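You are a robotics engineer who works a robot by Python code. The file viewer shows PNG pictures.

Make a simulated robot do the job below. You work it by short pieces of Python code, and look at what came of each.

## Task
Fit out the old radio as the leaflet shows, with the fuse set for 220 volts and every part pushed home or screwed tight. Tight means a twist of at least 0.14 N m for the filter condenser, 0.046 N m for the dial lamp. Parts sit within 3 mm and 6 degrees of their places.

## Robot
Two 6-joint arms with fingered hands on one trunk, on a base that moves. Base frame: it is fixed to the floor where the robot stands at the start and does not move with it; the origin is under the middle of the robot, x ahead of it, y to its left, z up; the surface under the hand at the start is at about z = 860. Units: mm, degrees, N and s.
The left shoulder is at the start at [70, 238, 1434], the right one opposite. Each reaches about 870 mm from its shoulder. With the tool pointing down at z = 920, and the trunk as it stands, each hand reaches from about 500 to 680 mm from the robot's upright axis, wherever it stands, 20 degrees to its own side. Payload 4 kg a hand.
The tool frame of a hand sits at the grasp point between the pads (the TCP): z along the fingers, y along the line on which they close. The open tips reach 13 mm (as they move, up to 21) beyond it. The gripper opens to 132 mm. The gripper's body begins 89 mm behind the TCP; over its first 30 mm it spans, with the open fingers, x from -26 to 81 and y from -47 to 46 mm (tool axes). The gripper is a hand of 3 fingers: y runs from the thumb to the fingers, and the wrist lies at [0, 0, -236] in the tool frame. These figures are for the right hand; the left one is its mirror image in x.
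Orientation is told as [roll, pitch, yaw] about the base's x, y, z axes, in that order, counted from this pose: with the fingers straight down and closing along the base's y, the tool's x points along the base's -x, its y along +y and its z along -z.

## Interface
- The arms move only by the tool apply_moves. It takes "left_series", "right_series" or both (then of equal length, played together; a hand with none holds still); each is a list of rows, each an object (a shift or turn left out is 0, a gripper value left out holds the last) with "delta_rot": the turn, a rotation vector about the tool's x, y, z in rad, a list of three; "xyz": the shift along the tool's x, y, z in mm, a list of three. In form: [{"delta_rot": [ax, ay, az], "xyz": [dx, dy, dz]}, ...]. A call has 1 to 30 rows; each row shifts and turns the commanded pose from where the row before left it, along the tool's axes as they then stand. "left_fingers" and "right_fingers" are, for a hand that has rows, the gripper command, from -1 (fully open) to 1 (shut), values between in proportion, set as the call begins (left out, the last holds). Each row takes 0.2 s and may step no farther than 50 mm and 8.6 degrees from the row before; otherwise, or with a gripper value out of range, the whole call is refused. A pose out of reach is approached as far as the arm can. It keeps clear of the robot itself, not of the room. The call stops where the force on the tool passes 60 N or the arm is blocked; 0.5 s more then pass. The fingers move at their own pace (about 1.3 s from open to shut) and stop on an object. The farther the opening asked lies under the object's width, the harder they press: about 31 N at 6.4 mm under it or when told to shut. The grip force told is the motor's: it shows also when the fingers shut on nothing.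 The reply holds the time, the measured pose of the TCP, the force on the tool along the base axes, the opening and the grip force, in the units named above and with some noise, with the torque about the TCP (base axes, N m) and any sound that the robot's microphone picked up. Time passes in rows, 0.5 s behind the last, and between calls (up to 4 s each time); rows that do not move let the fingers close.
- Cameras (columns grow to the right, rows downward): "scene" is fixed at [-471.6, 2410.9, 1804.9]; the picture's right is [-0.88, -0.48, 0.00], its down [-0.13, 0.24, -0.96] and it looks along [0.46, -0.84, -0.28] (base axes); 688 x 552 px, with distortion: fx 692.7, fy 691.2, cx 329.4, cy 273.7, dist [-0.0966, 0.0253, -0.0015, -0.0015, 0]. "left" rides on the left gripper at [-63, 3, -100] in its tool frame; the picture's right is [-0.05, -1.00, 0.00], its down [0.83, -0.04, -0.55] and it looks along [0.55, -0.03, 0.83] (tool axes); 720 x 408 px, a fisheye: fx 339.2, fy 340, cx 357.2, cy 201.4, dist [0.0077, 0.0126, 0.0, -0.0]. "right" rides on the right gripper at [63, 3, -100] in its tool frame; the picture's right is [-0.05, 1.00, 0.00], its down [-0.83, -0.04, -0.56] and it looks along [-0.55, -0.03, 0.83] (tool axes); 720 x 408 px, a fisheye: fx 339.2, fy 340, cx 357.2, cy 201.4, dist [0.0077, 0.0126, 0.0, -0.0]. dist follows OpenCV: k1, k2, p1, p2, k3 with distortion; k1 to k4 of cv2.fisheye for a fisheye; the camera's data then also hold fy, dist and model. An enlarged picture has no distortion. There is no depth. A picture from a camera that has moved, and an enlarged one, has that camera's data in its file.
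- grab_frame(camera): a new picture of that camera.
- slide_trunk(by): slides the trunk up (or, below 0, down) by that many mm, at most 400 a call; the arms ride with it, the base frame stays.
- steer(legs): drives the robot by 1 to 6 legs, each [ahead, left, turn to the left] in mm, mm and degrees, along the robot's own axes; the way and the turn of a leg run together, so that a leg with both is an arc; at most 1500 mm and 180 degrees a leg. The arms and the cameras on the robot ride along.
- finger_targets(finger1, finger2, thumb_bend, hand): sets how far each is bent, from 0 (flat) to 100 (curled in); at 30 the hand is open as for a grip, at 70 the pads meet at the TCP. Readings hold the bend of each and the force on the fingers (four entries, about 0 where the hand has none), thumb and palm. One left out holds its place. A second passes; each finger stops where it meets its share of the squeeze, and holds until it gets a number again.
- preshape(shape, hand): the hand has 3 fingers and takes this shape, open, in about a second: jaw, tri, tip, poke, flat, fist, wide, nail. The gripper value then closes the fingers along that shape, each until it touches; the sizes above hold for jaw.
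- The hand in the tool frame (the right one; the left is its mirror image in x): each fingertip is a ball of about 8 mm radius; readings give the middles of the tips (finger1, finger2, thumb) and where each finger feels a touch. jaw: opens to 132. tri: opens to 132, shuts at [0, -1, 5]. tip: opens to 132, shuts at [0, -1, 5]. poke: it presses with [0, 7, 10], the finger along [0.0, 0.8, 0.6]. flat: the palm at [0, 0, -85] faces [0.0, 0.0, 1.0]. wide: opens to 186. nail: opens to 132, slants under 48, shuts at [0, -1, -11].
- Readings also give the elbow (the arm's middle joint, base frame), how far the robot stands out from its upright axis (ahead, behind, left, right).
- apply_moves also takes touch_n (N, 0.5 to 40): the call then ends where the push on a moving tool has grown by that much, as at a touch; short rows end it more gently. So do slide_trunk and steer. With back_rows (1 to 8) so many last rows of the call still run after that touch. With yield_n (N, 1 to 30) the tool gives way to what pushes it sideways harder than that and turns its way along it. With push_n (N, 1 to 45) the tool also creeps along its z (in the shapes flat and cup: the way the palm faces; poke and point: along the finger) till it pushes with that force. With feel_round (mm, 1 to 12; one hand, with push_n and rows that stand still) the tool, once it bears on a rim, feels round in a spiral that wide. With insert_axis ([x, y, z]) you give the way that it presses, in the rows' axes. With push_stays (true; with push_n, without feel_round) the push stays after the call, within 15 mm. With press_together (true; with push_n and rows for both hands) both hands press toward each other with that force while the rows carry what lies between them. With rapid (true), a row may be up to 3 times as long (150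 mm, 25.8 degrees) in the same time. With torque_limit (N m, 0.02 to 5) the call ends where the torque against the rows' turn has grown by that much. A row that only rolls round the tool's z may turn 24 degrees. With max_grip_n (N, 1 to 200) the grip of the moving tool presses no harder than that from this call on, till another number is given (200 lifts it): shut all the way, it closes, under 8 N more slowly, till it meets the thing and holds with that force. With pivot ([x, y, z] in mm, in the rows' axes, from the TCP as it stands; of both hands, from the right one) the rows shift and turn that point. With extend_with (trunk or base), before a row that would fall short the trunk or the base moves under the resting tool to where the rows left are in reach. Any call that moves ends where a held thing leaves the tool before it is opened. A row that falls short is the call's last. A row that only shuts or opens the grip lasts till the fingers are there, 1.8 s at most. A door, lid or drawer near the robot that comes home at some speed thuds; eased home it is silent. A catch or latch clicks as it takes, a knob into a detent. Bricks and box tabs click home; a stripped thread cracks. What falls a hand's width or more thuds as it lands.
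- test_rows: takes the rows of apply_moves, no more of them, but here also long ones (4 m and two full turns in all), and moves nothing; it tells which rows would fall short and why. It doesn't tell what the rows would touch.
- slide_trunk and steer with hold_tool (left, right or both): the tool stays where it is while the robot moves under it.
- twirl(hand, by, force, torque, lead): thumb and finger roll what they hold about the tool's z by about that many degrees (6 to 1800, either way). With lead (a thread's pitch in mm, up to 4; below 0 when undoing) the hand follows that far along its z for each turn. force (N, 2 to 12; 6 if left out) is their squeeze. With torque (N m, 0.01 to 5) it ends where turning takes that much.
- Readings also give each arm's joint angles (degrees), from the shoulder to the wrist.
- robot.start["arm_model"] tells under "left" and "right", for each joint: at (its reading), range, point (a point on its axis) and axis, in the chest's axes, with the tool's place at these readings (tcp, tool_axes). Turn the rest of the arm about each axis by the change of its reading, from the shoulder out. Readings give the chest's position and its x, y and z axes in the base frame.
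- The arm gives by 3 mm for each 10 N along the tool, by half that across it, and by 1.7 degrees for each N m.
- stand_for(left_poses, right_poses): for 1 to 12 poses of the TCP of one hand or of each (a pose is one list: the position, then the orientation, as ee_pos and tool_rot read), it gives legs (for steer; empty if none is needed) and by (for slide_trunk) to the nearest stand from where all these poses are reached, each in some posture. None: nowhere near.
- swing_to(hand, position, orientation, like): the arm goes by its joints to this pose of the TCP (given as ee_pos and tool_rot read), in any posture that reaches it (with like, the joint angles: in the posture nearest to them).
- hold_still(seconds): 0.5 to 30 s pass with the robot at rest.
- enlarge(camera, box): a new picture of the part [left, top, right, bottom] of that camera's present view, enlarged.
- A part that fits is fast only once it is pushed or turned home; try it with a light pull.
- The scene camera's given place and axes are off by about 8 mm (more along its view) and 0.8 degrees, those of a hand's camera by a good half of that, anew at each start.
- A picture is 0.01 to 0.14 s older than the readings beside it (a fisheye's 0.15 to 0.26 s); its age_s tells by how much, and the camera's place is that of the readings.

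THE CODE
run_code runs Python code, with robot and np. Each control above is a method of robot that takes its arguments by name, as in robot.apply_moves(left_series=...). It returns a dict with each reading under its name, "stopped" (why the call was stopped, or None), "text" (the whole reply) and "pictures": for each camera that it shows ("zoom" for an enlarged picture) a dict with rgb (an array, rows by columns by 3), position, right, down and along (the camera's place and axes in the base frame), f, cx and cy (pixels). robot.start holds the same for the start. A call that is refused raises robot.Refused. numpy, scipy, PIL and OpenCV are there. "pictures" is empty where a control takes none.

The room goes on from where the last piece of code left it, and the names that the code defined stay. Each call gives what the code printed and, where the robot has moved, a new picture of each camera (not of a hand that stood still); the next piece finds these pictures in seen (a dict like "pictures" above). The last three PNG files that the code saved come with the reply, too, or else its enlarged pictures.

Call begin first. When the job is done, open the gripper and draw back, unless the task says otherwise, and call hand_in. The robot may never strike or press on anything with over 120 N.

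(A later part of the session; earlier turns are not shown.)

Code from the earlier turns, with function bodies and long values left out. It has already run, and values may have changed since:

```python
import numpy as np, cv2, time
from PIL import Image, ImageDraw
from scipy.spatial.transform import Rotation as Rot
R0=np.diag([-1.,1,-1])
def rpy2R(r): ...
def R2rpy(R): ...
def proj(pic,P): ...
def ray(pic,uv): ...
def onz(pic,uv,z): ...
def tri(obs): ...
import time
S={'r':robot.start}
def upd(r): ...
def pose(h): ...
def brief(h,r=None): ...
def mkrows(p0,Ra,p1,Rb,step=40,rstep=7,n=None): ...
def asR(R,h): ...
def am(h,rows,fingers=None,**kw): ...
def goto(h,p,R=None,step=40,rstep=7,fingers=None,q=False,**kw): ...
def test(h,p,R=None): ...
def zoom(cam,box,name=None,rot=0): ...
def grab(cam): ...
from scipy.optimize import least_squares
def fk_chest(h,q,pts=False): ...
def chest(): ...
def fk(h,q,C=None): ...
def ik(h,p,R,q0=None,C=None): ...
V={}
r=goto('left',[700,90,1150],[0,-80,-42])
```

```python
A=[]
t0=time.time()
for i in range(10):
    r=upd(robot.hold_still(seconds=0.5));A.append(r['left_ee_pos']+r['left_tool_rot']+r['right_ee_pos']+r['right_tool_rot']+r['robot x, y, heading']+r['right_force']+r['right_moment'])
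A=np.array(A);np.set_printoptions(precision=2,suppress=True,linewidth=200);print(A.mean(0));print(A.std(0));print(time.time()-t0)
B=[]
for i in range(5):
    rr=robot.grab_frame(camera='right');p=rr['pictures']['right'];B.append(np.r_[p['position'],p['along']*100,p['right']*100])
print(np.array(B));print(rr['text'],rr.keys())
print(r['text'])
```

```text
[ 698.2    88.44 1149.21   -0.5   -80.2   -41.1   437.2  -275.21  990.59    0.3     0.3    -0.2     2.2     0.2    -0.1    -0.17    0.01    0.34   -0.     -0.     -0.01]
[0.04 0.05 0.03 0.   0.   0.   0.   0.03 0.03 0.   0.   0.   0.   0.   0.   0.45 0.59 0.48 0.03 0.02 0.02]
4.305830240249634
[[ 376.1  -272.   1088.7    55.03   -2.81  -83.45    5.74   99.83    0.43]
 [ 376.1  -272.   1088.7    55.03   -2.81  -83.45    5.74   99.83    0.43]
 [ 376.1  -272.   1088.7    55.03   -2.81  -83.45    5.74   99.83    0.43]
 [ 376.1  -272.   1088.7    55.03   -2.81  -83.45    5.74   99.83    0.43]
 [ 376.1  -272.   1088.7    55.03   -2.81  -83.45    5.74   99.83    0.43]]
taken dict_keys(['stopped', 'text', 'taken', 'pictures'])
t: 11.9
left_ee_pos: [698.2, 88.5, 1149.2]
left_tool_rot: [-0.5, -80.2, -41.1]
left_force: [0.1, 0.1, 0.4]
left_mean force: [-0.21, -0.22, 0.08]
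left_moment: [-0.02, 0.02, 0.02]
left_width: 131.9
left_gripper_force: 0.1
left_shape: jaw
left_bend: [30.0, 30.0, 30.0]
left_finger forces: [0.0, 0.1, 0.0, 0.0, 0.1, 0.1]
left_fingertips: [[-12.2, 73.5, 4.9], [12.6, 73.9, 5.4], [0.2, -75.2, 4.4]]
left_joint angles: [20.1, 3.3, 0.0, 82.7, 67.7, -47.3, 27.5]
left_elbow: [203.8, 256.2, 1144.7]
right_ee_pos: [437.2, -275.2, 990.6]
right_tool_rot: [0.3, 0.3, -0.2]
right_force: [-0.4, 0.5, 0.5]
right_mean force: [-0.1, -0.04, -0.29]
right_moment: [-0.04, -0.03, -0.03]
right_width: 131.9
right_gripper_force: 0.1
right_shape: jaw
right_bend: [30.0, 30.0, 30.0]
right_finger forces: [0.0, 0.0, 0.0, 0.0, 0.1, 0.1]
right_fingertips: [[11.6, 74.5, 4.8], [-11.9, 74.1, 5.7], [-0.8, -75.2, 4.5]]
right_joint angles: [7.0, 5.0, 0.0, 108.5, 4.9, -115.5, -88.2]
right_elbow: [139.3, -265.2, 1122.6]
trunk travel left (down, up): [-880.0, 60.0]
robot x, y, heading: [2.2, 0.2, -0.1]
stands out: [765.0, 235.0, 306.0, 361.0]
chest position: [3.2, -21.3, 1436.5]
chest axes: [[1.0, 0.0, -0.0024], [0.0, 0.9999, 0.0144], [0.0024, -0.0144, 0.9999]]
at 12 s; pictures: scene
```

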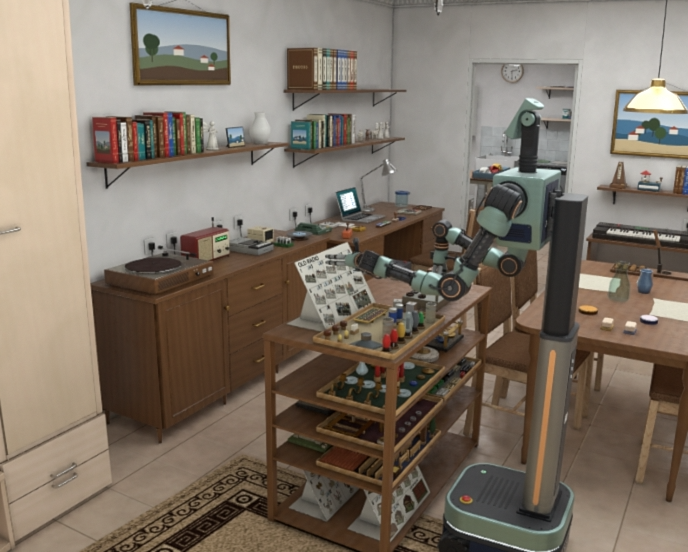

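```python
def Rz(a): return Rot.from_euler('z',a,degrees=True).as_matrix()
LEAF=np.array([[888,167,1130],[840,-203,1130],[715,-185,865],[765,185,865]],float)
def zoom_at(cam,pts,margin=10,name=None,rot=0,minsize=68):
    p=grab(cam);uv=proj(p,pts);lo=uv.min(0)-margin;hi=uv.max(0)+margin
    H,W=p['rgb'].shape[:2]
    c=(lo+hi)/2;s=np.maximum(hi-lo,minsize);lo=c-s/2;hi=c+s/2
    lo=np.maximum(lo,0);hi=np.minimum(hi,[W,H])
    if (hi-lo).min()<10: return None
    return zoom(cam,[lo[0],lo[1],hi[0],hi[1]],name,rot)
def leafviews(cam):
    out=[grab(cam)]
    for a in (0,1):
        for b in (0,1):
            pts=[LEAF[0]+(LEAF[1]-LEAF[0])*(a+i)/2+(LEAF[3]-LEAF[0])*(b+j)/2 for i in (0,1) for j in (0,1)]
            try:
                z=zoom_at(cam,pts,0)
                if z is not None: out.append(z)
            except Exception as e: print('x',e)
    return out
CAL={'left':[],'right':[]}
CAL['left'].append(leafviews('left'))
for a in (0,-40,45,90,135,180,225):
    r=goto('left',[680,150,1120],rpy2R([0,-62,-25])@Rz(a),q=True)
    print(a,r['left_ee_pos'],r['left_joint angles'])
    if r['stopped']: break
    upd(robot.hold_still(seconds=0.5))
    CAL['left'].append(leafviews('left'))
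ims=[cv2.resize(v[0]['rgb'],(360,204)) for v in CAL['left']]
Image.fromarray(np.vstack([np.hstack(ims[i:i+2]) for i in range(0,len(ims)-1,2)])).save('a.png')
```

```text
0 [682.3, 148.2, 1122.3] [16.3, 3.3, 0.0, 96.4, 30.7, -55.9, 62.0]
-40 [680.5, 151.1, 1118.2] [15.5, 3.6, 0.0, 96.6, 30.9, -55.2, 102.6]
45 [678.4, 150.5, 1121.6] [15.3, 3.1, 0.0, 97.2, 30.0, -55.2, 17.7]
90 [679.8, 148.8, 1120.2] [15.6, 3.1, 0.0, 96.6, 30.1, -55.2, -27.7]
135 [680.1, 150.3, 1118.8] [15.6, 3.5, 0.0, 96.5, 30.8, -55.1, -72.7]
180 [680.5, 150.6, 1119.0] [15.7, 3.2, 0.0, 96.6, 30.3, -55.3, -117.5]
225 [680.2, 148.9, 1121.0] [15.8, 3.3, 0.0, 96.7, 30.5, -55.9, -162.6]
at 29 s; pictures: scene, left, a.png
```

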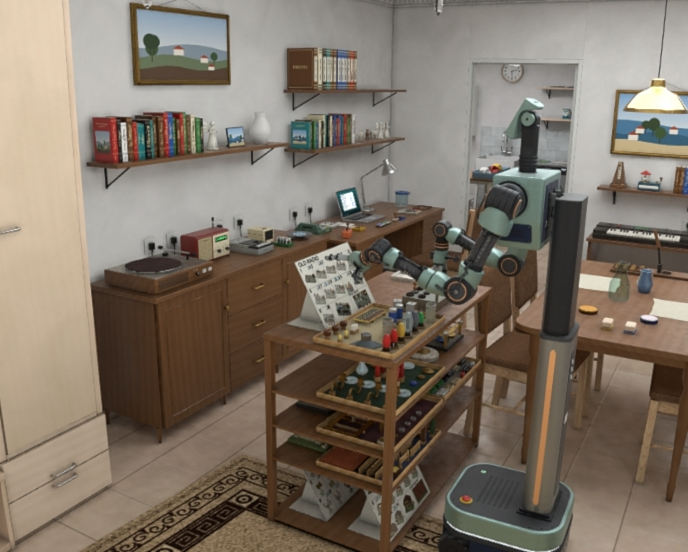

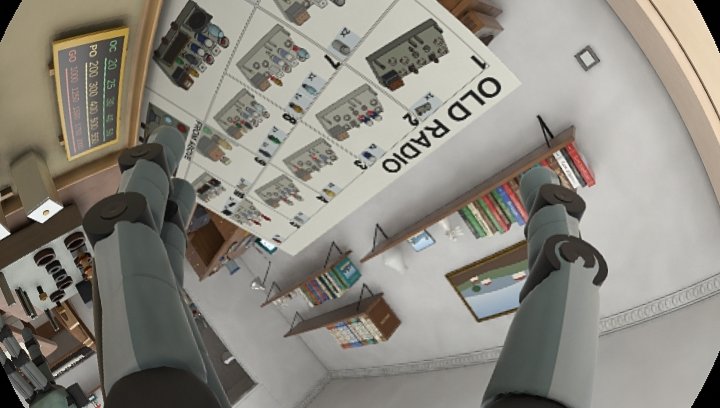

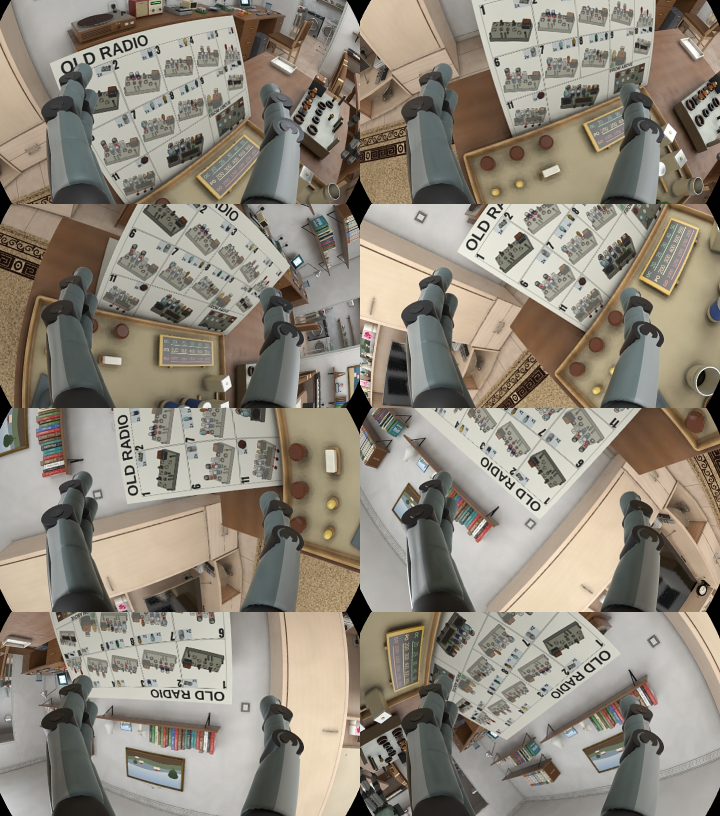

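```python
print(R2rpy(pose('left')[1]))
def Rt(yaw,pitch=0,roll=0):
    # tool spun by yaw about its own axis, then leaned (pitch about base y, roll about base x)
    return Rot.from_euler('xy',[roll,pitch],degrees=True).as_matrix()@Rz(yaw)@R0
for p,R in [([640,170,1100],Rt(-210,-25)),([620,170,1080],Rt(-180,-5)),([640,130,1080],Rt(-140,-5)),([620,250,1100],Rt(-200,-30,-20))]:
    r=goto('left',p,R,q=True)
    print(r['left_ee_pos'],r['left_joint angles'])
    if r['stopped']: break
    upd(robot.hold_still(seconds=0.5))
    CAL['left'].append(leafviews('left'))
goto('left',[580,330,1130],Rt(-100,-25))
```

```text
[-52.8  38.7  90. ]
[641.0, 171.3, 1099.2] [29.4, -7.8, 0.0, 91.8, -6.7, -96.0, -120.0]
[620.4, 169.8, 1078.7] [39.5, -6.6, 0.0, 75.0, -5.1, -109.3, -87.6]
[637.1, 128.6, 1081.5] [43.9, -11.0, 0.0, 66.9, -8.2, -105.8, -45.1]
[621.7, 251.5, 1099.6] [23.0, 20.2, 0.0, 94.2, 41.0, -86.7, -109.2]
left pos [580.0, 329.5, 1130.2] rot [24.8, 4.2, -99.4] F [1.0, -0.1, -0.7] M [-0.02, 0.0, 0.01] w 131.9 g 0.0 stop: None
   >> left joints allow a turn about the tool's z of: [160.0, -170.0]
at 44 s; pictures: scene, left, 172_zoom.png, 174_zoom.png, 176_zoom.png
```

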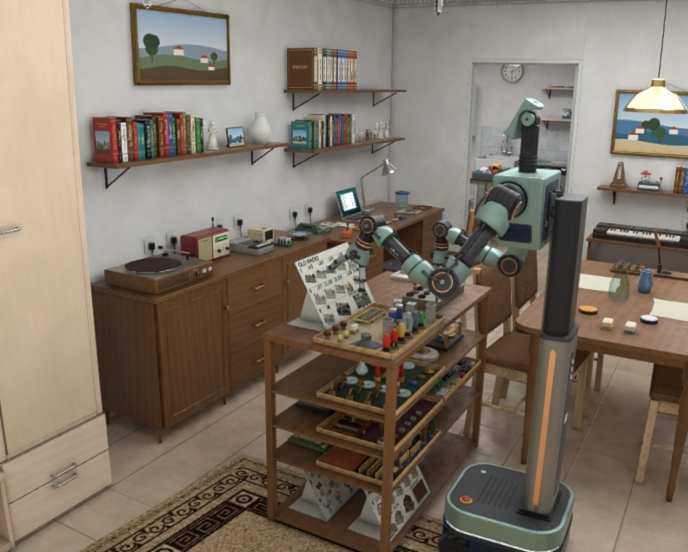

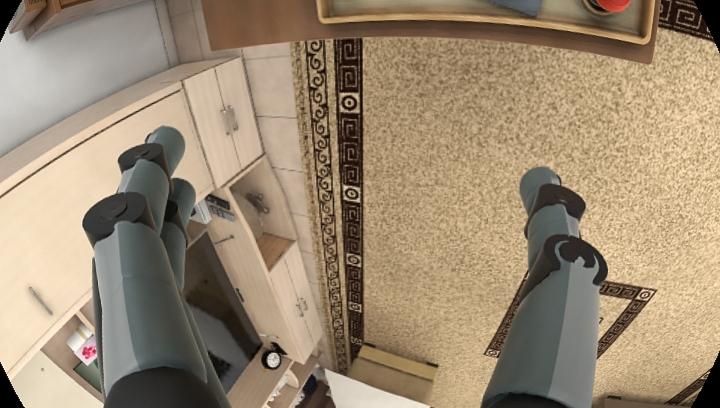

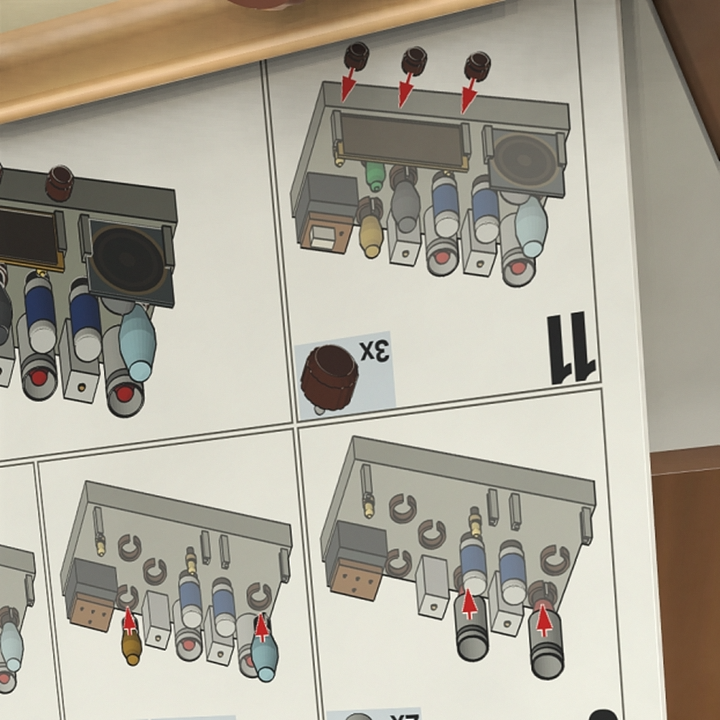

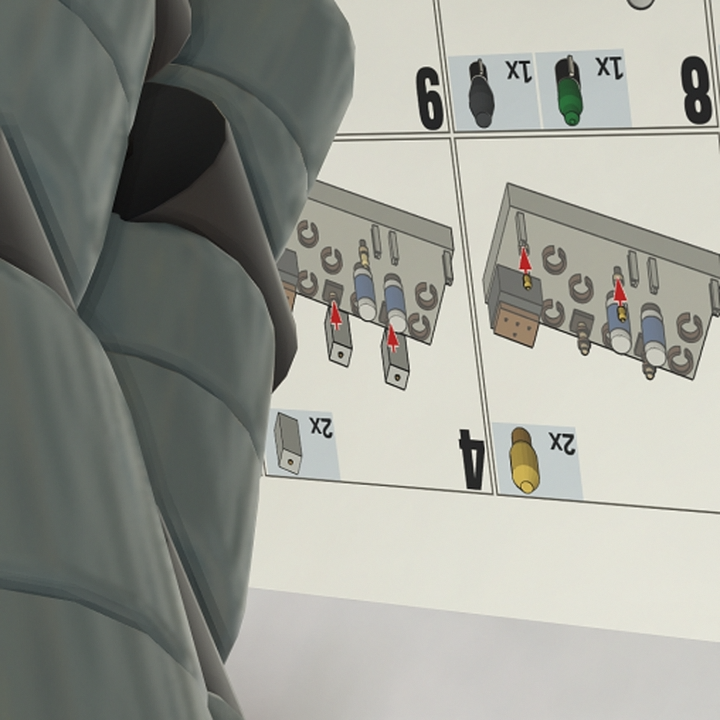

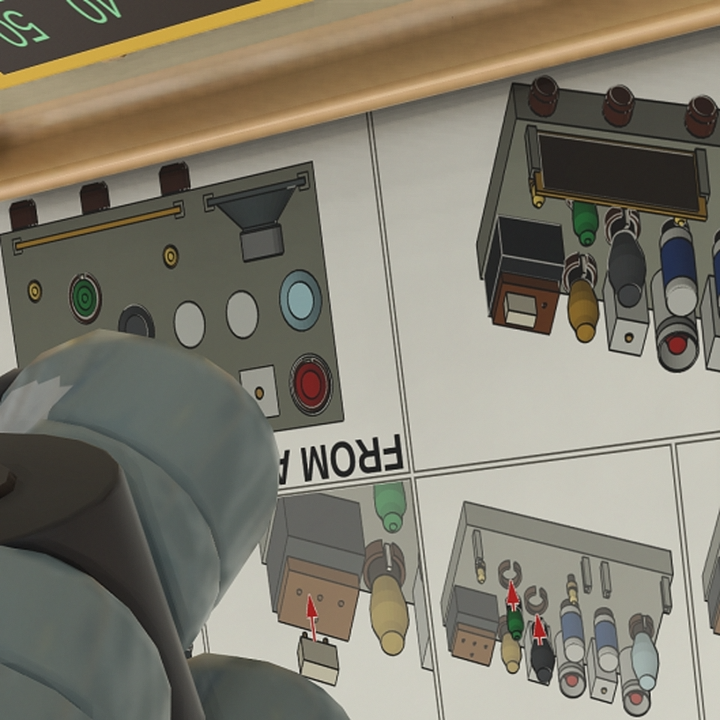

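```python
goto('right',[500,-275,1020],Rt(0,-10))
goto('right',[570,-230,1080],Rt(0,-15))
seq=[([600,-160,1080],Rt(0,-5)),([620,-160,1080],Rt(40,-5)),([620,-160,1080],Rt(-30,-10))]+[([650,-150,1130],rpy2R([0,-62,25])@Rz(-a)) for a in (-45,0,45,90,135,180,225)]
for p,R in seq:
    r=goto('right',p,R,q=True)
    print(r['right_ee_pos'],r['right_joint angles'],r['right_elbow'])
    if r['stopped']: break
    upd(robot.hold_still(seconds=0.5))
    CAL['right'].append(leafviews('right'))
ims=[cv2.resize(v[0]['rgb'],(360,204)) for v in CAL['right']]
Image.fromarray(np.vstack([np.hstack(ims[i:i+2]) for i in range(0,len(ims)-1,2)])).save('a.png')
```

```text
right pos [500.6, -272.6, 1016.9] rot [0.0, -10.1, -0.2] F [-0.3, 0.5, -0.5] M [0.0, -0.01, -0.03] w 131.9 g 0.2 stop: None
   >> right joints allow a turn about the tool's z of: [260.0, -80.0]
right pos [571.3, -229.6, 1081.8] rot [-0.4, -14.9, 0.3] F [0.4, 0.5, -0.6] M [-0.03, 0.03, 0.01] w 131.9 g 0.0 stop: None
   >> right joints allow a turn about the tool's z of: [260.0, -80.0]
[600.3, -161.9, 1081.0] [36.8, -13.4, 0.0, 79.4, -13.1, -111.1, -87.4] [285.6, -163.8, 1204.9]
[617.1, -159.8, 1081.3] [40.4, -12.5, 0.0, 73.5, -11.3, -109.4, -126.7] [292.2, -168.9, 1215.0]
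[620.0, -160.8, 1079.5] [36.3, -13.5, 0.0, 79.7, -13.4, -105.8, -57.8] [277.3, -163.2, 1204.4]
[648.6, -149.7, 1129.4] [11.6, -4.0, 0.0, 105.6, 21.3, -60.8, -71.7] [161.1, -215.1, 1129.5]
[650.9, -150.6, 1130.2] [11.5, -3.4, 0.0, 105.2, 22.6, -60.1, -117.6] [164.2, -219.9, 1126.4]
[648.5, -150.0, 1129.3] [11.3, -3.7, 0.0, 105.8, 21.8, -60.4, -162.6] [161.6, -216.9, 1125.8]
[647.8, -151.9, 1131.7] [11.4, -3.6, 0.0, 106.0, 21.6, -61.1, -173.5] [165.8, -215.0, 1125.0]
[646.9, -151.8, 1133.0] [11.4, -3.6, 0.0, 106.4, 21.3, -61.2, -173.6] [164.3, -215.9, 1129.3]
[648.5, -152.3, 1133.7] [11.4, -3.5, 0.0, 106.4, 21.3, -61.3, -173.5] [163.0, -218.1, 1126.9]
[647.7, -151.7, 1134.0] [11.6, -3.7, 0.0, 106.6, 21.0, -61.9, -173.4] [162.7, -214.6, 1127.3]
at 67 s; pictures: scene, right, a.png
```

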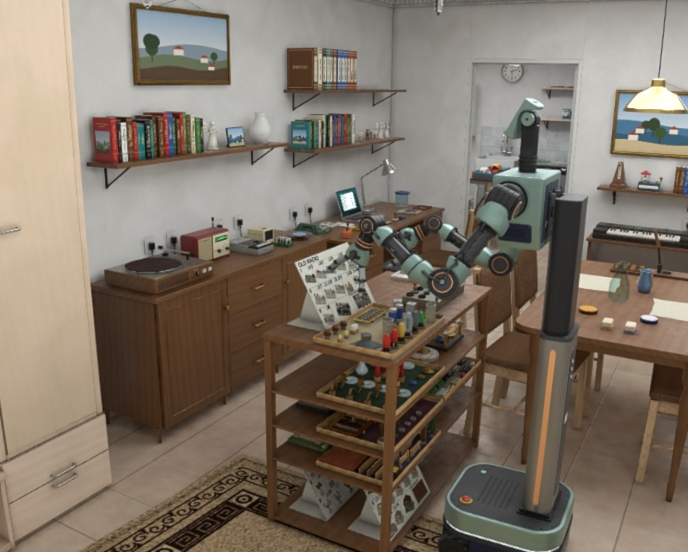

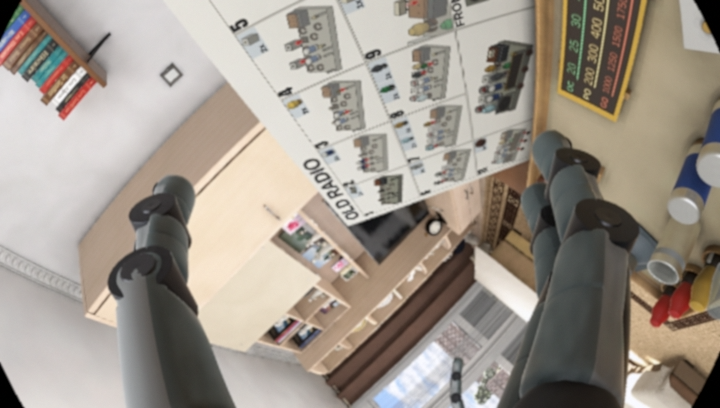

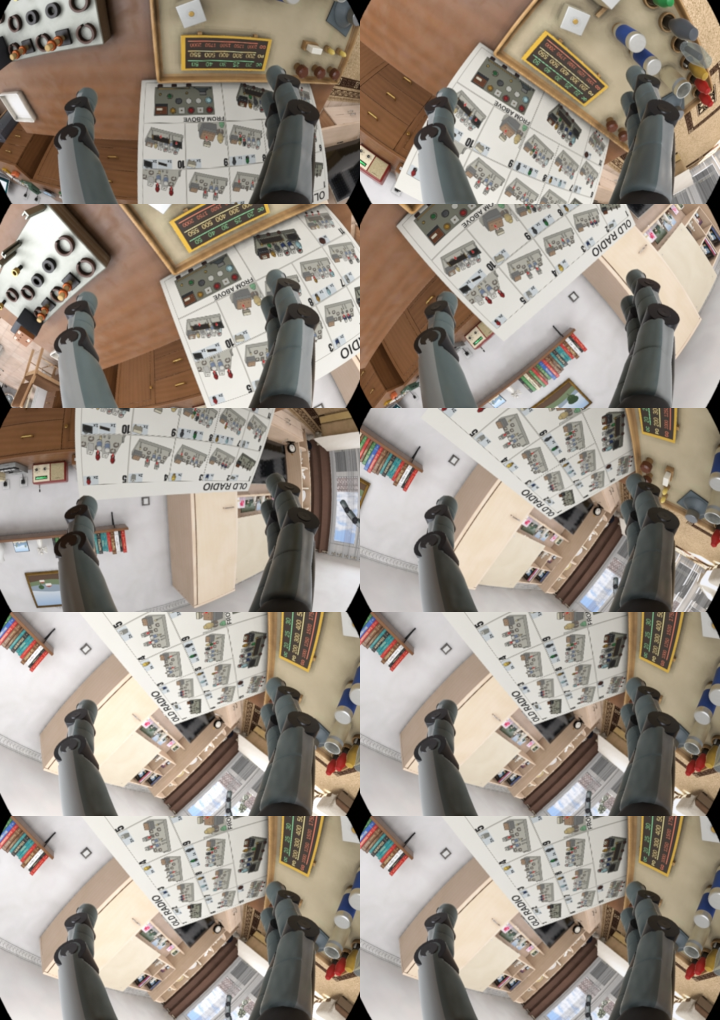

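```python
CAL['right']=CAL['right'][:7]
r=goto('right',[650,-150,1130],rpy2R([0,-62,25])@Rz(0));print(r['right_joint angles'])
if abs(r['right_joint angles'][6]+117)<5:
  for a in (90,135,180,225,265):
    r=goto('right',[650,-150,1130],rpy2R([0,-62,25])@Rz(a),q=True)
    print(r['right_ee_pos'],r['right_joint angles'],r['right_elbow'])
    if r['stopped']: break
    upd(robot.hold_still(seconds=0.5))
    CAL['right'].append(leafviews('right'))
Image.fromarray(CAL['right'][-2][1]['rgb']).save('a.png')
```

```text
right pos [651.4, -150.8, 1130.3] rot [-0.8, -61.9, 25.8] F [0.7, 0.3, 0.5] M [0.01, 0.0, 0.01] w 131.9 g 0.1 stop: None
   >> right joints allow a turn about the tool's z of: [280.0, -50.0]
[11.6, -3.3, 0.0, 105.4, 22.3, -60.5, -117.5]
[648.3, -150.9, 1129.9] [11.2, -3.4, 0.0, 105.7, 22.4, -60.2, -27.0] [162.0, -220.4, 1126.7]
[649.7, -150.0, 1130.6] [11.8, -3.7, 0.0, 105.4, 21.7, -60.8, 17.9] [163.6, -215.9, 1125.5]
[650.8, -150.6, 1130.7] [11.5, -3.5, 0.0, 105.3, 22.3, -60.1, 63.1] [162.8, -216.5, 1128.8]
[650.3, -148.7, 1127.7] [11.5, -3.7, 0.0, 105.3, 22.1, -60.6, 107.3] [164.5, -216.7, 1126.0]
[650.6, -150.3, 1131.0] [11.3, -3.5, 0.0, 105.8, 22.1, -60.2, 147.8] [162.9, -219.5, 1126.8]
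at 81 s; pictures: scene, right, a.png
```

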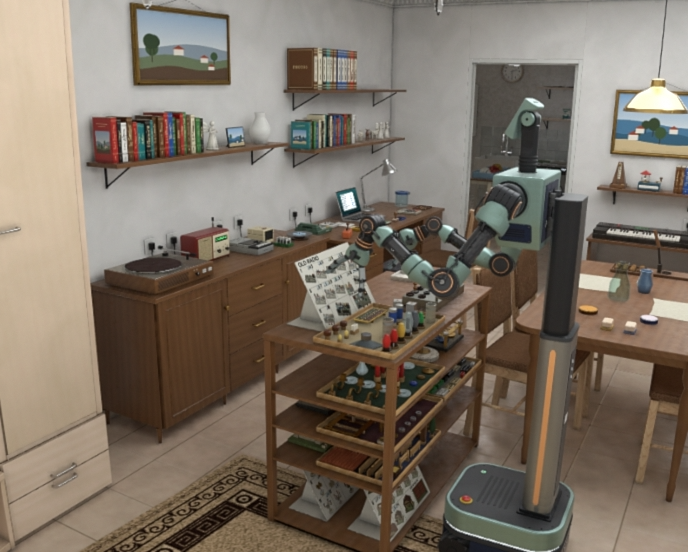

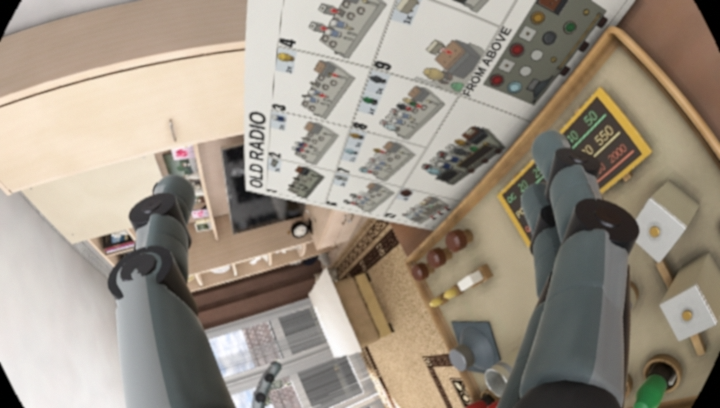

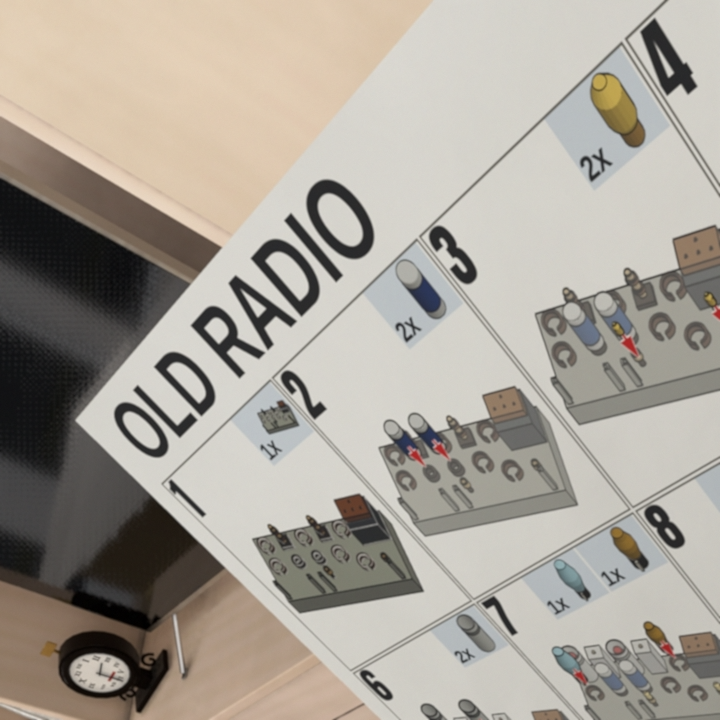

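```python
import pickle
pickle.dump(CAL,open('cal.pkl','wb'))
DEL={'left':np.zeros(6),'right':np.zeros(6)}
def fix(pic,cam,d=None):
    d=DEL[cam] if d is None else d
    A=np.array([pic['right'],pic['down'],pic['along']]).T
    u,_,vt=np.linalg.svd(A);A=u@vt
    q=dict(pic);q['position']=np.array(pic['position'])+A@d[:3];B=A@Rot.from_rotvec(np.radians(d[3:])).as_matrix()
    q['right'],q['down'],q['along']=B.T;return q
def rect(pic,O,U,W,w,h,s):
    gx,gy=np.meshgrid(np.arange(int(w*s))/s,np.arange(int(h*s))/s)
    P=O+gx.reshape(-1,1)*U+gy.reshape(-1,1)*W
    uv=proj(pic,P).astype(np.float32).reshape(gx.shape+(2,))
    zz=((P-pic['position'])@pic['along']).reshape(gx.shape)
    uv[zz<1]=-10
    im=cv2.remap(pic['rgb'],uv[...,0],uv[...,1],cv2.INTER_LINEAR)
    H,Wd=pic['rgb'].shape[:2]
    m=(uv[...,0]>1)&(uv[...,0]<Wd-2)&(uv[...,1]>1)&(uv[...,1]<H-2)
    return im,m
O=np.array([895.,185,1135]);U=np.array([-48,-370,0.]);U/=np.linalg.norm(U)
W=np.array([-123,16,-265.]);W-=U*(W@U);W/=np.linalg.norm(W)
ims=[rect(v[0],O,U,W,400,320,0.9)[0] for v in CAL['left'][:6]+CAL['right'][:3]+CAL['right'][-3:]]
Image.fromarray(np.vstack([np.hstack(ims[i:i+3]) for i in range(0,12,3)])).save('a.png')
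```

```text
at 81 s; pictures: a.png
```

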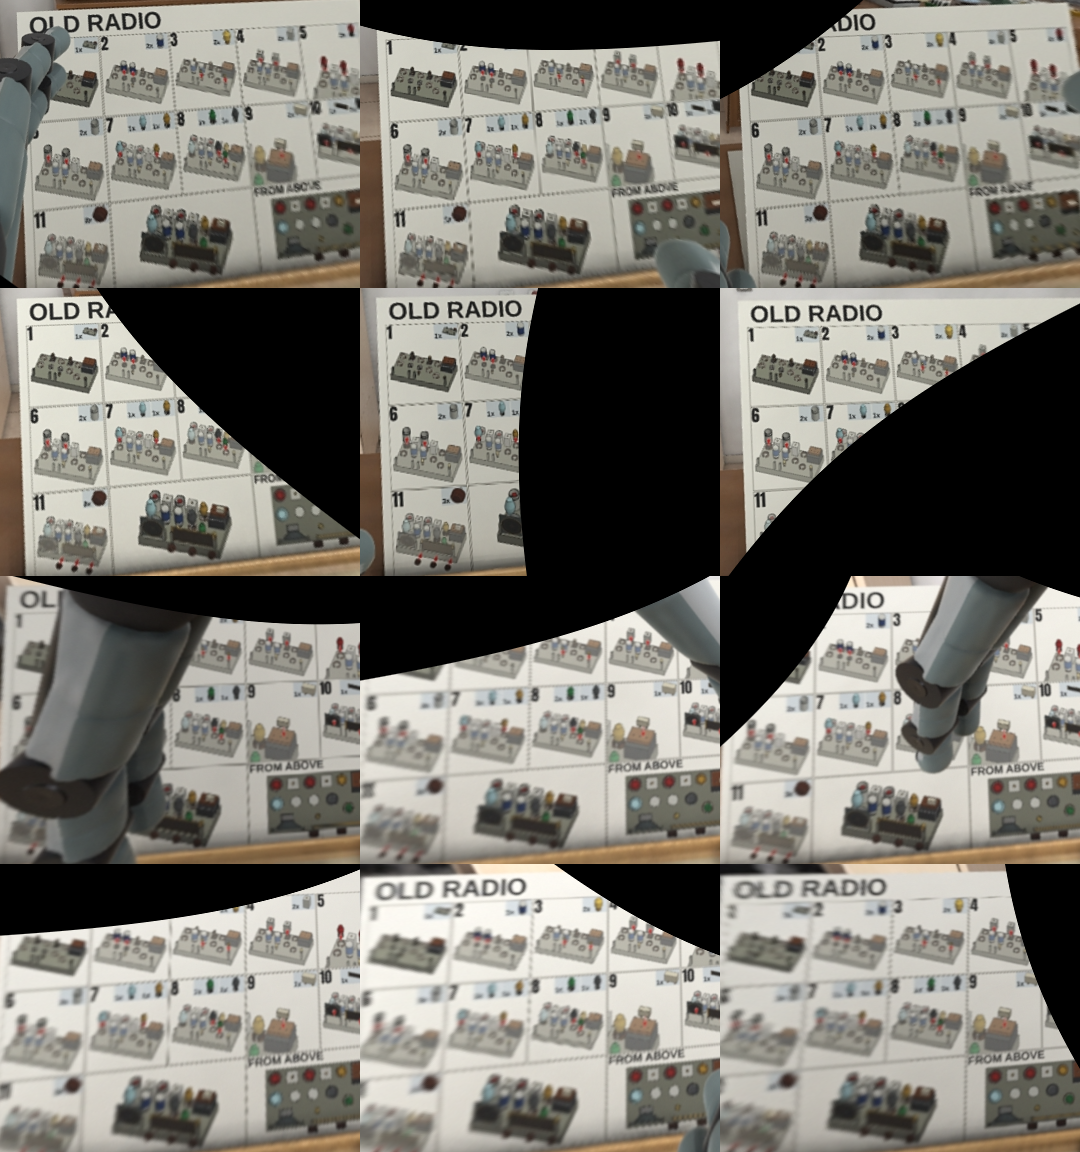

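```python
sift=cv2.SIFT_create(1500)
def rays(pic,uv):
    assert pic.get('model') is None
    d=np.c_[(uv[:,0]-pic['cx'])/pic['f'],(uv[:,1]-pic['cy'])/pic['f'],np.ones(len(uv))]
    return d@np.array([pic['right'],pic['down'],pic['along']])
def feats(O,U,W,s=2.5):
    F=[]
    for cam in CAL:
        for vi,v in enumerate(CAL[cam]):
            for z in v[1:]:
                zf=fix(z,cam)
                im,m=rect(zf,O,U,W,450,330,s)
                m=cv2.erode(m.astype(np.uint8),np.ones((15,15),np.uint8))
                if m.sum()<5000: continue
                k,d=sift.detectAndCompute(cv2.cvtColor(im,cv2.COLOR_RGB2GRAY),m)
                if d is None or len(k)<20: continue
                xy=np.array([a.pt for a in k])/s
                uv=proj(zf,O+xy[:,:1]*U+xy[:,1:]*W)
                F.append(dict(cam=cam,vi=vi,pic=z,xy=xy,uv=uv,d=d))
    return F
def match(F,gate):
    bf=cv2.BFMatcher();M=[]
    rng=np.random.default_rng(0)
    for i in range(len(F)):
        for j in range(i+1,len(F)):
            a,b=F[i],F[j]
            if a['cam']==b['cam'] and a['vi']==b['vi']: continue
            if rng.random()>0.5: continue
            mk=(np.abs(a['xy'][:,None]-b['xy'][None]).max(2)<gate).astype(np.uint8)
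            if mk.sum()<100: continue
            ms=[m[0] for m in bf.knnMatch(a['d'],b['d'],2,mask=mk) if len(m)==2 and m[0].distance<0.65*m[1].distance]
            if len(ms)<25: continue
            ia=np.array([m.queryIdx for m in ms]);ib=np.array([m.trainIdx for m in ms])
            H,inl=cv2.findHomography(a['xy'][ia],b['xy'][ib],cv2.RANSAC,0.4)
            if H is None or inl.sum()<20: continue
            k=np.where(inl[:,0])[0];k=rng.choice(k,12,replace=False)
            M.append((i,j,ia[k],ib[k]))
    return M
t0=time.time();F=feats(O,U,W);M=match(F,30);print(len(F),len(M),time.time()-t0)
N0=np.cross(U,W)
def resid(x,F,M):
    n=N0+x[0]*U+x[1]*W;n/=np.linalg.norm(n);o=O+x[2]*N0
    D={'left':x[3:9],'right':x[9:15]};PP=[]
    for f in F:
        p=fix(f['pic'],f['cam'],D[f['cam']]);d=rays(p,f['uv'])
        PP.append(p['position']+d*(((o-p['position'])@n)/(d@n))[:,None])
    return np.concatenate([((PP[i][ia]-PP[j][ib])@np.c_[U,W]).ravel() for i,j,ia,ib in M])
s=least_squares(resid,np.zeros(15),args=(F,M),loss='soft_l1',f_scale=0.5,x_scale=np.r_[.01,.01,1,1,1,1,.1,.1,.1,1,1,1,.1,.1,.1])
print(s.x,np.std(s.fun),np.median(np.abs(s.fun)),time.time()-t0)
```

```text
91 1580 327.2219388484955
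[-0.07  0.09 -5.36 -1.08  1.07 -0.99 -0.21  0.22  0.32 -2.1   0.76  1.65  0.48  0.27  0.27] 1.050180494688036 0.6992535487201517 353.6274971961975
at 81 s; pictures: none, as the robot has not moved
```

```python
x0=s.x.copy()
keys=sorted({(f['cam'],f['vi']) for f in F});ki={k:i for i,k in enumerate(keys)}
Ms=M[::2]
ia_=[];
# flatten
def flat(F,Ms):
    fa=np.concatenate([[i]*len(a) for i,j,a,b in Ms]);fb=np.concatenate([[j]*len(a) for i,j,a,b in Ms])
    ua=np.concatenate([F[i]['uv'][a] for i,j,a,b in Ms]);ub=np.concatenate([F[j]['uv'][b] for i,j,a,b in Ms])
    def loc(fi,u):
        f=np.array([F[i]['pic']['f'] for i in fi]);cx=np.array([F[i]['pic']['cx'] for i in fi]);cy=np.array([F[i]['pic']['cy'] for i in fi])
        return np.c_[(u[:,0]-cx)/f,(u[:,1]-cy)/f,np.ones(len(f))],np.array([ki[(F[i]['cam'],F[i]['vi'])] for i in fi]),f
    return loc(fa,ua),loc(fb,ub)
FA,FB=flat(F,Ms)
VP=[CAL[c][v][1] for c,v in keys]
def res2(x,sp=0.7,sr=0.15,intr=True):
    n=N0+x[0]*U+x[1]*W;n/=np.linalg.norm(n);o=O+x[2]*N0
    D={'left':x[3:9],'right':x[9:15]};E=x[21:].reshape(-1,6);K={'left':x[15:18],'right':x[18:21]}
    ps=[fix(p,k[0],D[k[0]]+e) for p,k,e in zip(VP,keys,E)]
    pos=np.array([p['position'] for p in ps]);A=np.array([[p['right'],p['down'],p['along']] for p in ps]);KK=np.array([K[k[0]] for k in keys])
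    out=[]
    for l,v,f in (FA,FB):
        l=l.copy();l[:,0]=l[:,0]*(1+KK[v,0]/100)+KK[v,1]/f*0;l[:,1]=l[:,1]*(1+KK[v,0]/100)
        d=np.einsum('ni,nij->nj',l,A[v]);out.append(pos[v]+d*(((o-pos[v])@n)/(d@n))[:,None])
    return np.r_[((out[0]-out[1])@np.c_[U,W]).ravel()/3,(E[:,:3]/sp).ravel(),(E[:,3:]/sr).ravel(),x[15:21]/np.array([2,1,1,2,1,1])]
t0=time.time()
s2=least_squares(res2,np.r_[x0,np.zeros(6+6*len(keys))],x_scale='jac',max_nfev=12)
nres=len(FA[0])*2
print(s2.x[:21],np.std(s2.fun[:nres])*3,time.time()-t0)
for k,e in zip(keys,s2.x[21:].reshape(-1,6)): print(k,e)
```

```text
[-0.08  0.09 -6.53 -0.8   1.62 -0.76 -0.08  0.19  0.34 -1.43  0.07  0.65  0.34  0.17  0.25 -0.19  0.   -0.    0.08 -0.    0.  ] 0.13084874568701937 8.002074241638184
('left', 0) [-0.68  0.2  -0.37 -0.05 -0.09  0.08]
('left', 1) [-0.24 -0.51 -0.08  0.09 -0.04 -0.07]
('left', 2) [ 0.15  0.28 -0.3  -0.    0.    0.02]
('left', 3) [ 0.11  0.09  0.45 -0.09 -0.03 -0.01]
('left', 4) [ 0.73 -0.56 -0.12  0.13  0.15  0.06]
('left', 5) [-0.1   0.13 -0.25  0.02 -0.06 -0.02]
('left', 6) [ 0.22 -0.08  0.37 -0.01  0.02  0.02]
('left', 7) [-0.28 -0.31  0.12 -0.01 -0.02  0.05]
('left', 8) [ 0.11 -0.1  -0.12  0.03 -0.01 -0.07]
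('left', 9) [-0.25  0.63  0.05 -0.12  0.01 -0.1 ]
('left', 10) [ 0.42  0.1  -0.28  0.03  0.03 -0.02]
('left', 11) [-0.19  0.12  0.53 -0.01  0.02  0.07]
('right', 0) [ 0.05 -0.49  0.29  0.12 -0.06 -0.08]
('right', 1) [ 0.11 -0.78 -0.35  0.11  0.03  0.01]
('right', 2) [ 0.22  0.33 -0.15 -0.04  0.07  0.08]
('right', 3) [-0.08 -0.07 -0.16  0.03 -0.03  0.  ]
('right', 4) [-0.42  0.47  0.13 -0.08 -0.03 -0.06]
('right', 5) [-0.17  0.11 -0.33 -0.02 -0.01 -0.01]
('right', 6) [ 0.59  0.37  0.09 -0.05  0.13 -0.05]
('right', 7) [ 0.12  0.01  0.1  -0.01  0.03  0.05]
('right', 8) [-0.3  -0.11  0.21  0.01 -0.1   0.02]
('right', 9) [ 0.59 -0.27  0.03  0.04  0.11  0.01]
('right', 10) [-0.23  0.37  0.08 -0.05 -0.07  0.03]
('right', 11) [-0.48  0.06  0.05 -0.06 -0.1  -0.01]
at 81 s; pictures: none, as the robot has not moved
```

```python
DEL['left']=s2.x[3:9].copy();DEL['right']=s2.x[9:15].copy()
del F,M,Ms
def chk(h,rows):
    if len(rows)>30:
        return True
    t=robot.test_rows(**{h+'_series':rows})['text']
    if not t.startswith('every row'): raise RuntimeError(t)
def go(h,p=None,R=None,step=40,rstep=7,fingers=None,q=False,fine=0,**kw):
    p0,Ra=pose(h);Rb=asR(R,h);p=p0 if p is None else np.array(p,float)
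    rows=mkrows(p0,Ra,p,Rb,step,rstep)
    chk(h,rows if len(rows)<=30 else mkrows(p0,Ra,p,Rb,n=30))
    for i in range(0,len(rows),30):
        r=am(h,rows[i:i+30],fingers,**kw)
        if r['stopped']: break
    for k in range(fine):
        if r['stopped']: break
        p0,Ra=pose(h)
        if np.linalg.norm(p-p0)<0.3 and np.degrees(Rot.from_matrix(Ra.T@Rb).magnitude())<0.25: break
        r=am(h,mkrows(p0,Ra,p,Rb,n=1)+[{'xyz':[0,0,0]}])
    if not q or r['stopped']: brief(h)
    return r
def Z(cam,pts,margin=10,name=None,rot=0,minsize=68):
    z=zoom_at(cam,pts,margin,name,rot,minsize)
    return fix(z,cam) if cam!='scene' else z
def G(cam): return fix(grab(cam),cam)
go('right',[600,-300,1100],Rt(-200,-35))
go('right',[530,-440,1030],Rt(-180,-33));print(S['r']['right_joint angles'],S['r']['right_elbow'])
```

```text
right pos [600.1, -301.9, 1099.6] rot [-13.6, 32.7, 156.1] F [-0.9, -0.8, 0.6] M [0.01, -0.01, -0.03] w 131.9 g 0.1 stop: None
   >> right joints allow a turn about the tool's z of: [50.0, -280.0]
right pos [527.7, -438.6, 1031.6] rot [0.1, 33.0, 179.8] F [-0.9, -1.0, -0.8] M [0.01, 0.03, 0.0] w 131.9 g 0.1 stop: None
   >> right joints allow a turn about the tool's z of: [70.0, -270.0]
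[-4.0, 46.0, 0.0, 107.7, 37.9, -66.2, 103.9] [85.5, -467.1, 1208.5]
at 85 s; pictures: scene, right
```

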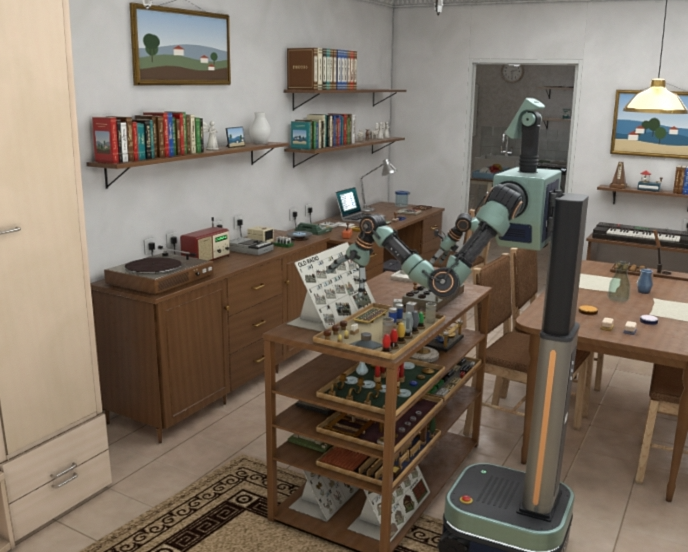

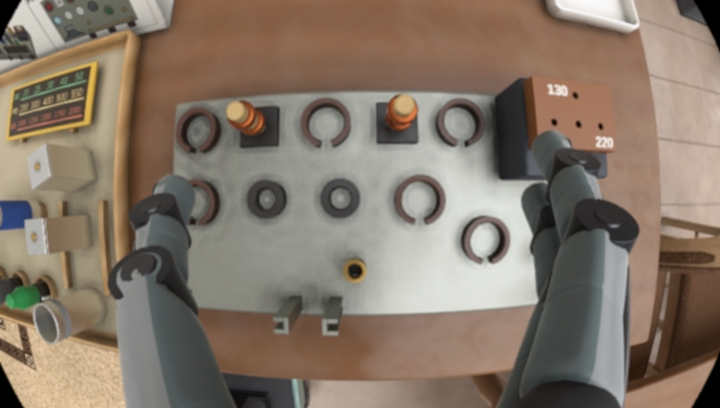

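```python
def box(x0,x1,y0,y1,z0,z1): return np.array([[x,y,z] for x in (x0,x1) for y in (y0,y1) for z in (z0,z1)],float)
RV=[]
def radviews(cam):
    out=[]
    for y0,y1 in ((-285,-395),(-385,-495),(-485,-600)):
        for x0,x1 in ((435,535),(525,625)):
            z=Z(cam,box(x0,x1,y0,y1,895,930),0)
            out.append(z)
    RV.append(out);return out
a=radviews('right')
zz=Z('right',box(440,620,-290,-590,895,900),0,'a.png');V['Rtop']=zz
go('right',[560,-350,1030],Rt(-180,-33),q=True);radviews('right');V['Rtop2']=Z('right',box(440,620,-290,-590,895,900),0,'b.png')
go('right',[500,-520,1030],Rt(-180,-33),q=True);radviews('right');V['Rtop3']=Z('right',box(440,620,-290,-590,895,900),0,'c.png')
```

```text
at 88 s; pictures: scene, right, a.png, b.png, c.png
```

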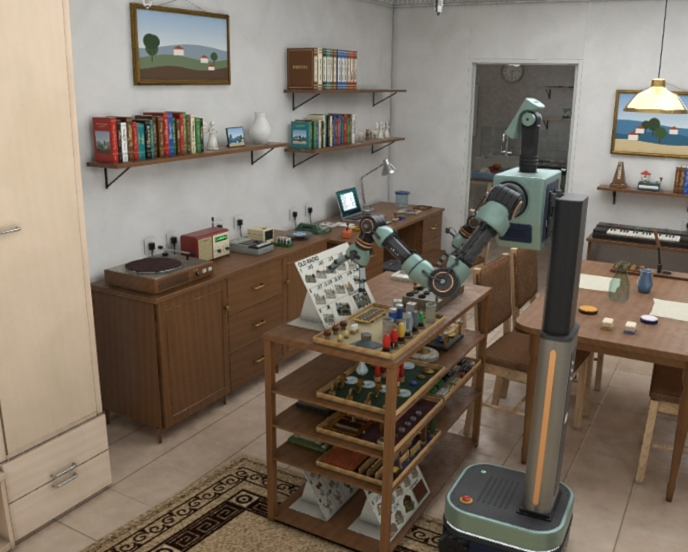

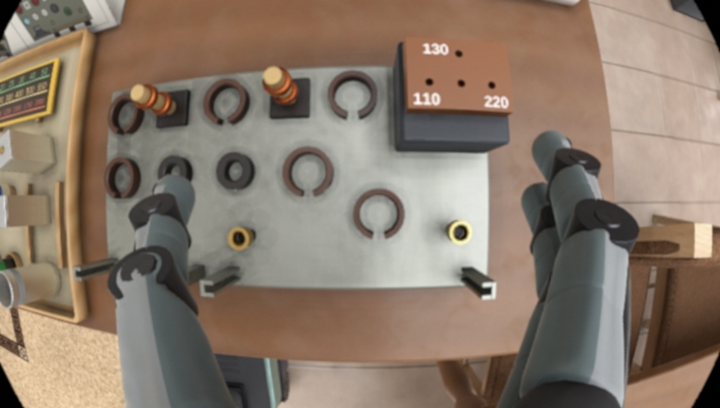

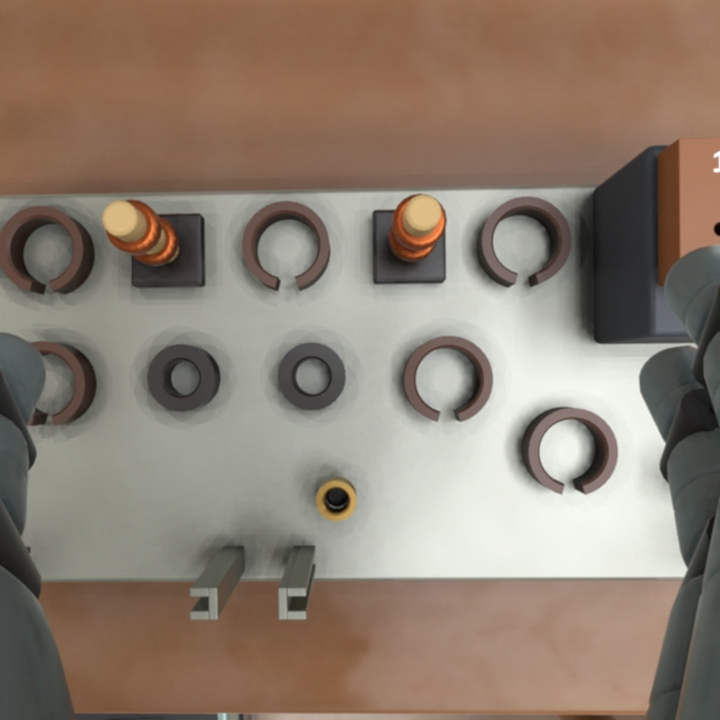

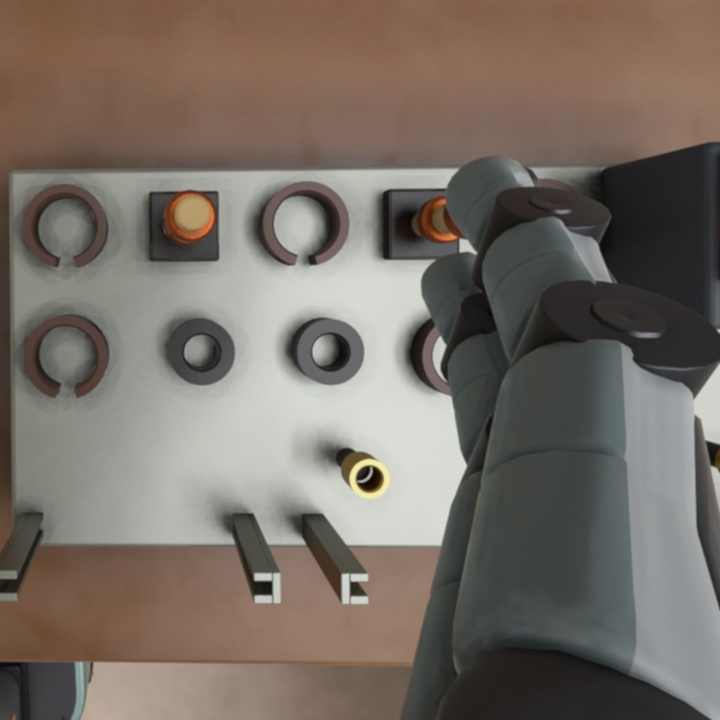

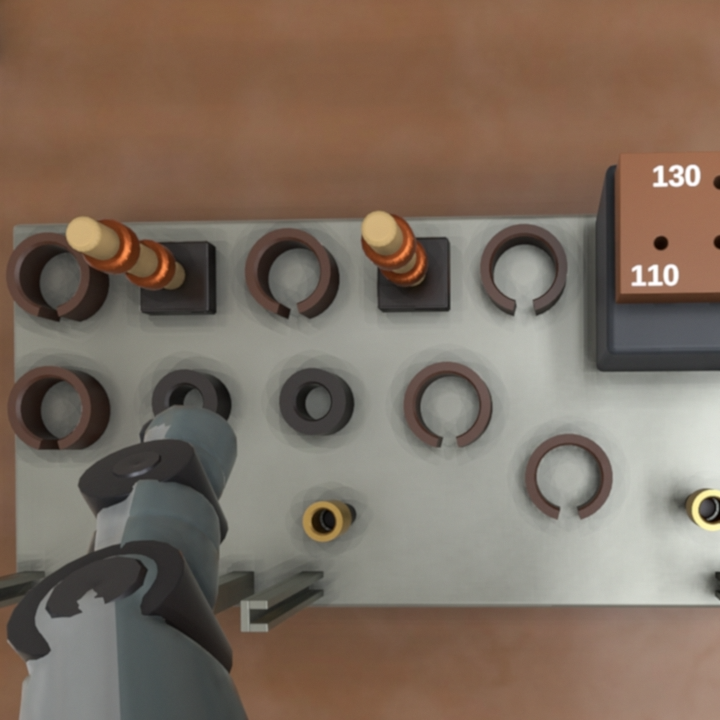

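```python
a,b,c=V['Rtop'],V['Rtop2'],V['Rtop3']
V['Rf3']=fix(seen['right'],'right')
pts={'lamp1':[(a,(336,499.5)),(b,(367,477)),(c,(325,521))],
'cond2':[(a,(311.5,376)),(b,(330.5,351)),(c,(313,402))],
'cond1':[(a,(181,377.5)),(b,(200,352))],
'coil1':[(a,(121,218)),(b,(191.5,213)),(c,(84,233))],
'coil2':[(a,(422,213)),(c,(379,229))],
'sockR2':[(a,(286,243)),(b,(305,222)),(c,(288,272))],
'post2':[(a,(218,618)),(b,(279,603))],
'post3':[(a,(280,618)),(b,(343,603)),(c,(242,631))],
'cornerBL':[(b,(11,171)),(c,(13,226))],
}
for k,o in pts.items(): print(k,*tri(o))
Image.fromarray(RV[2][5]['rgb']).save('a.png');Image.fromarray(RV[2][4]['rgb']).save('b.png');Image.fromarray(RV[1][0]['rgb']).save('c.png')
```

```text
lamp1 [ 478.27 -432.59  930.24] [2.3, 1.5, 1.6]
cond2 [ 526.11 -424.73  917.52] [2.3, 1.3, 1.5]
cond1 [ 528.45 -371.26  924.7 ] [0.5, 0.5]
coil1 [ 581.33 -366.96  960.67] [1.9, 1.5, 1.5]
coil2 [ 581.15 -465.99  951.56] [0.4, 0.4]
sockR2 [ 580.08 -416.84  917.45] [2.2, 1.2, 1.3]
post2 [ 447.97 -390.64  961.99] [0.5, 0.5]
post3 [ 444.57 -412.61  956.36] [2.2, 1.3, 1.5]
cornerBL [ 609.22 -293.35  906.43] [0.3, 0.3]
at 88 s; pictures: a.png, b.png, c.png
```

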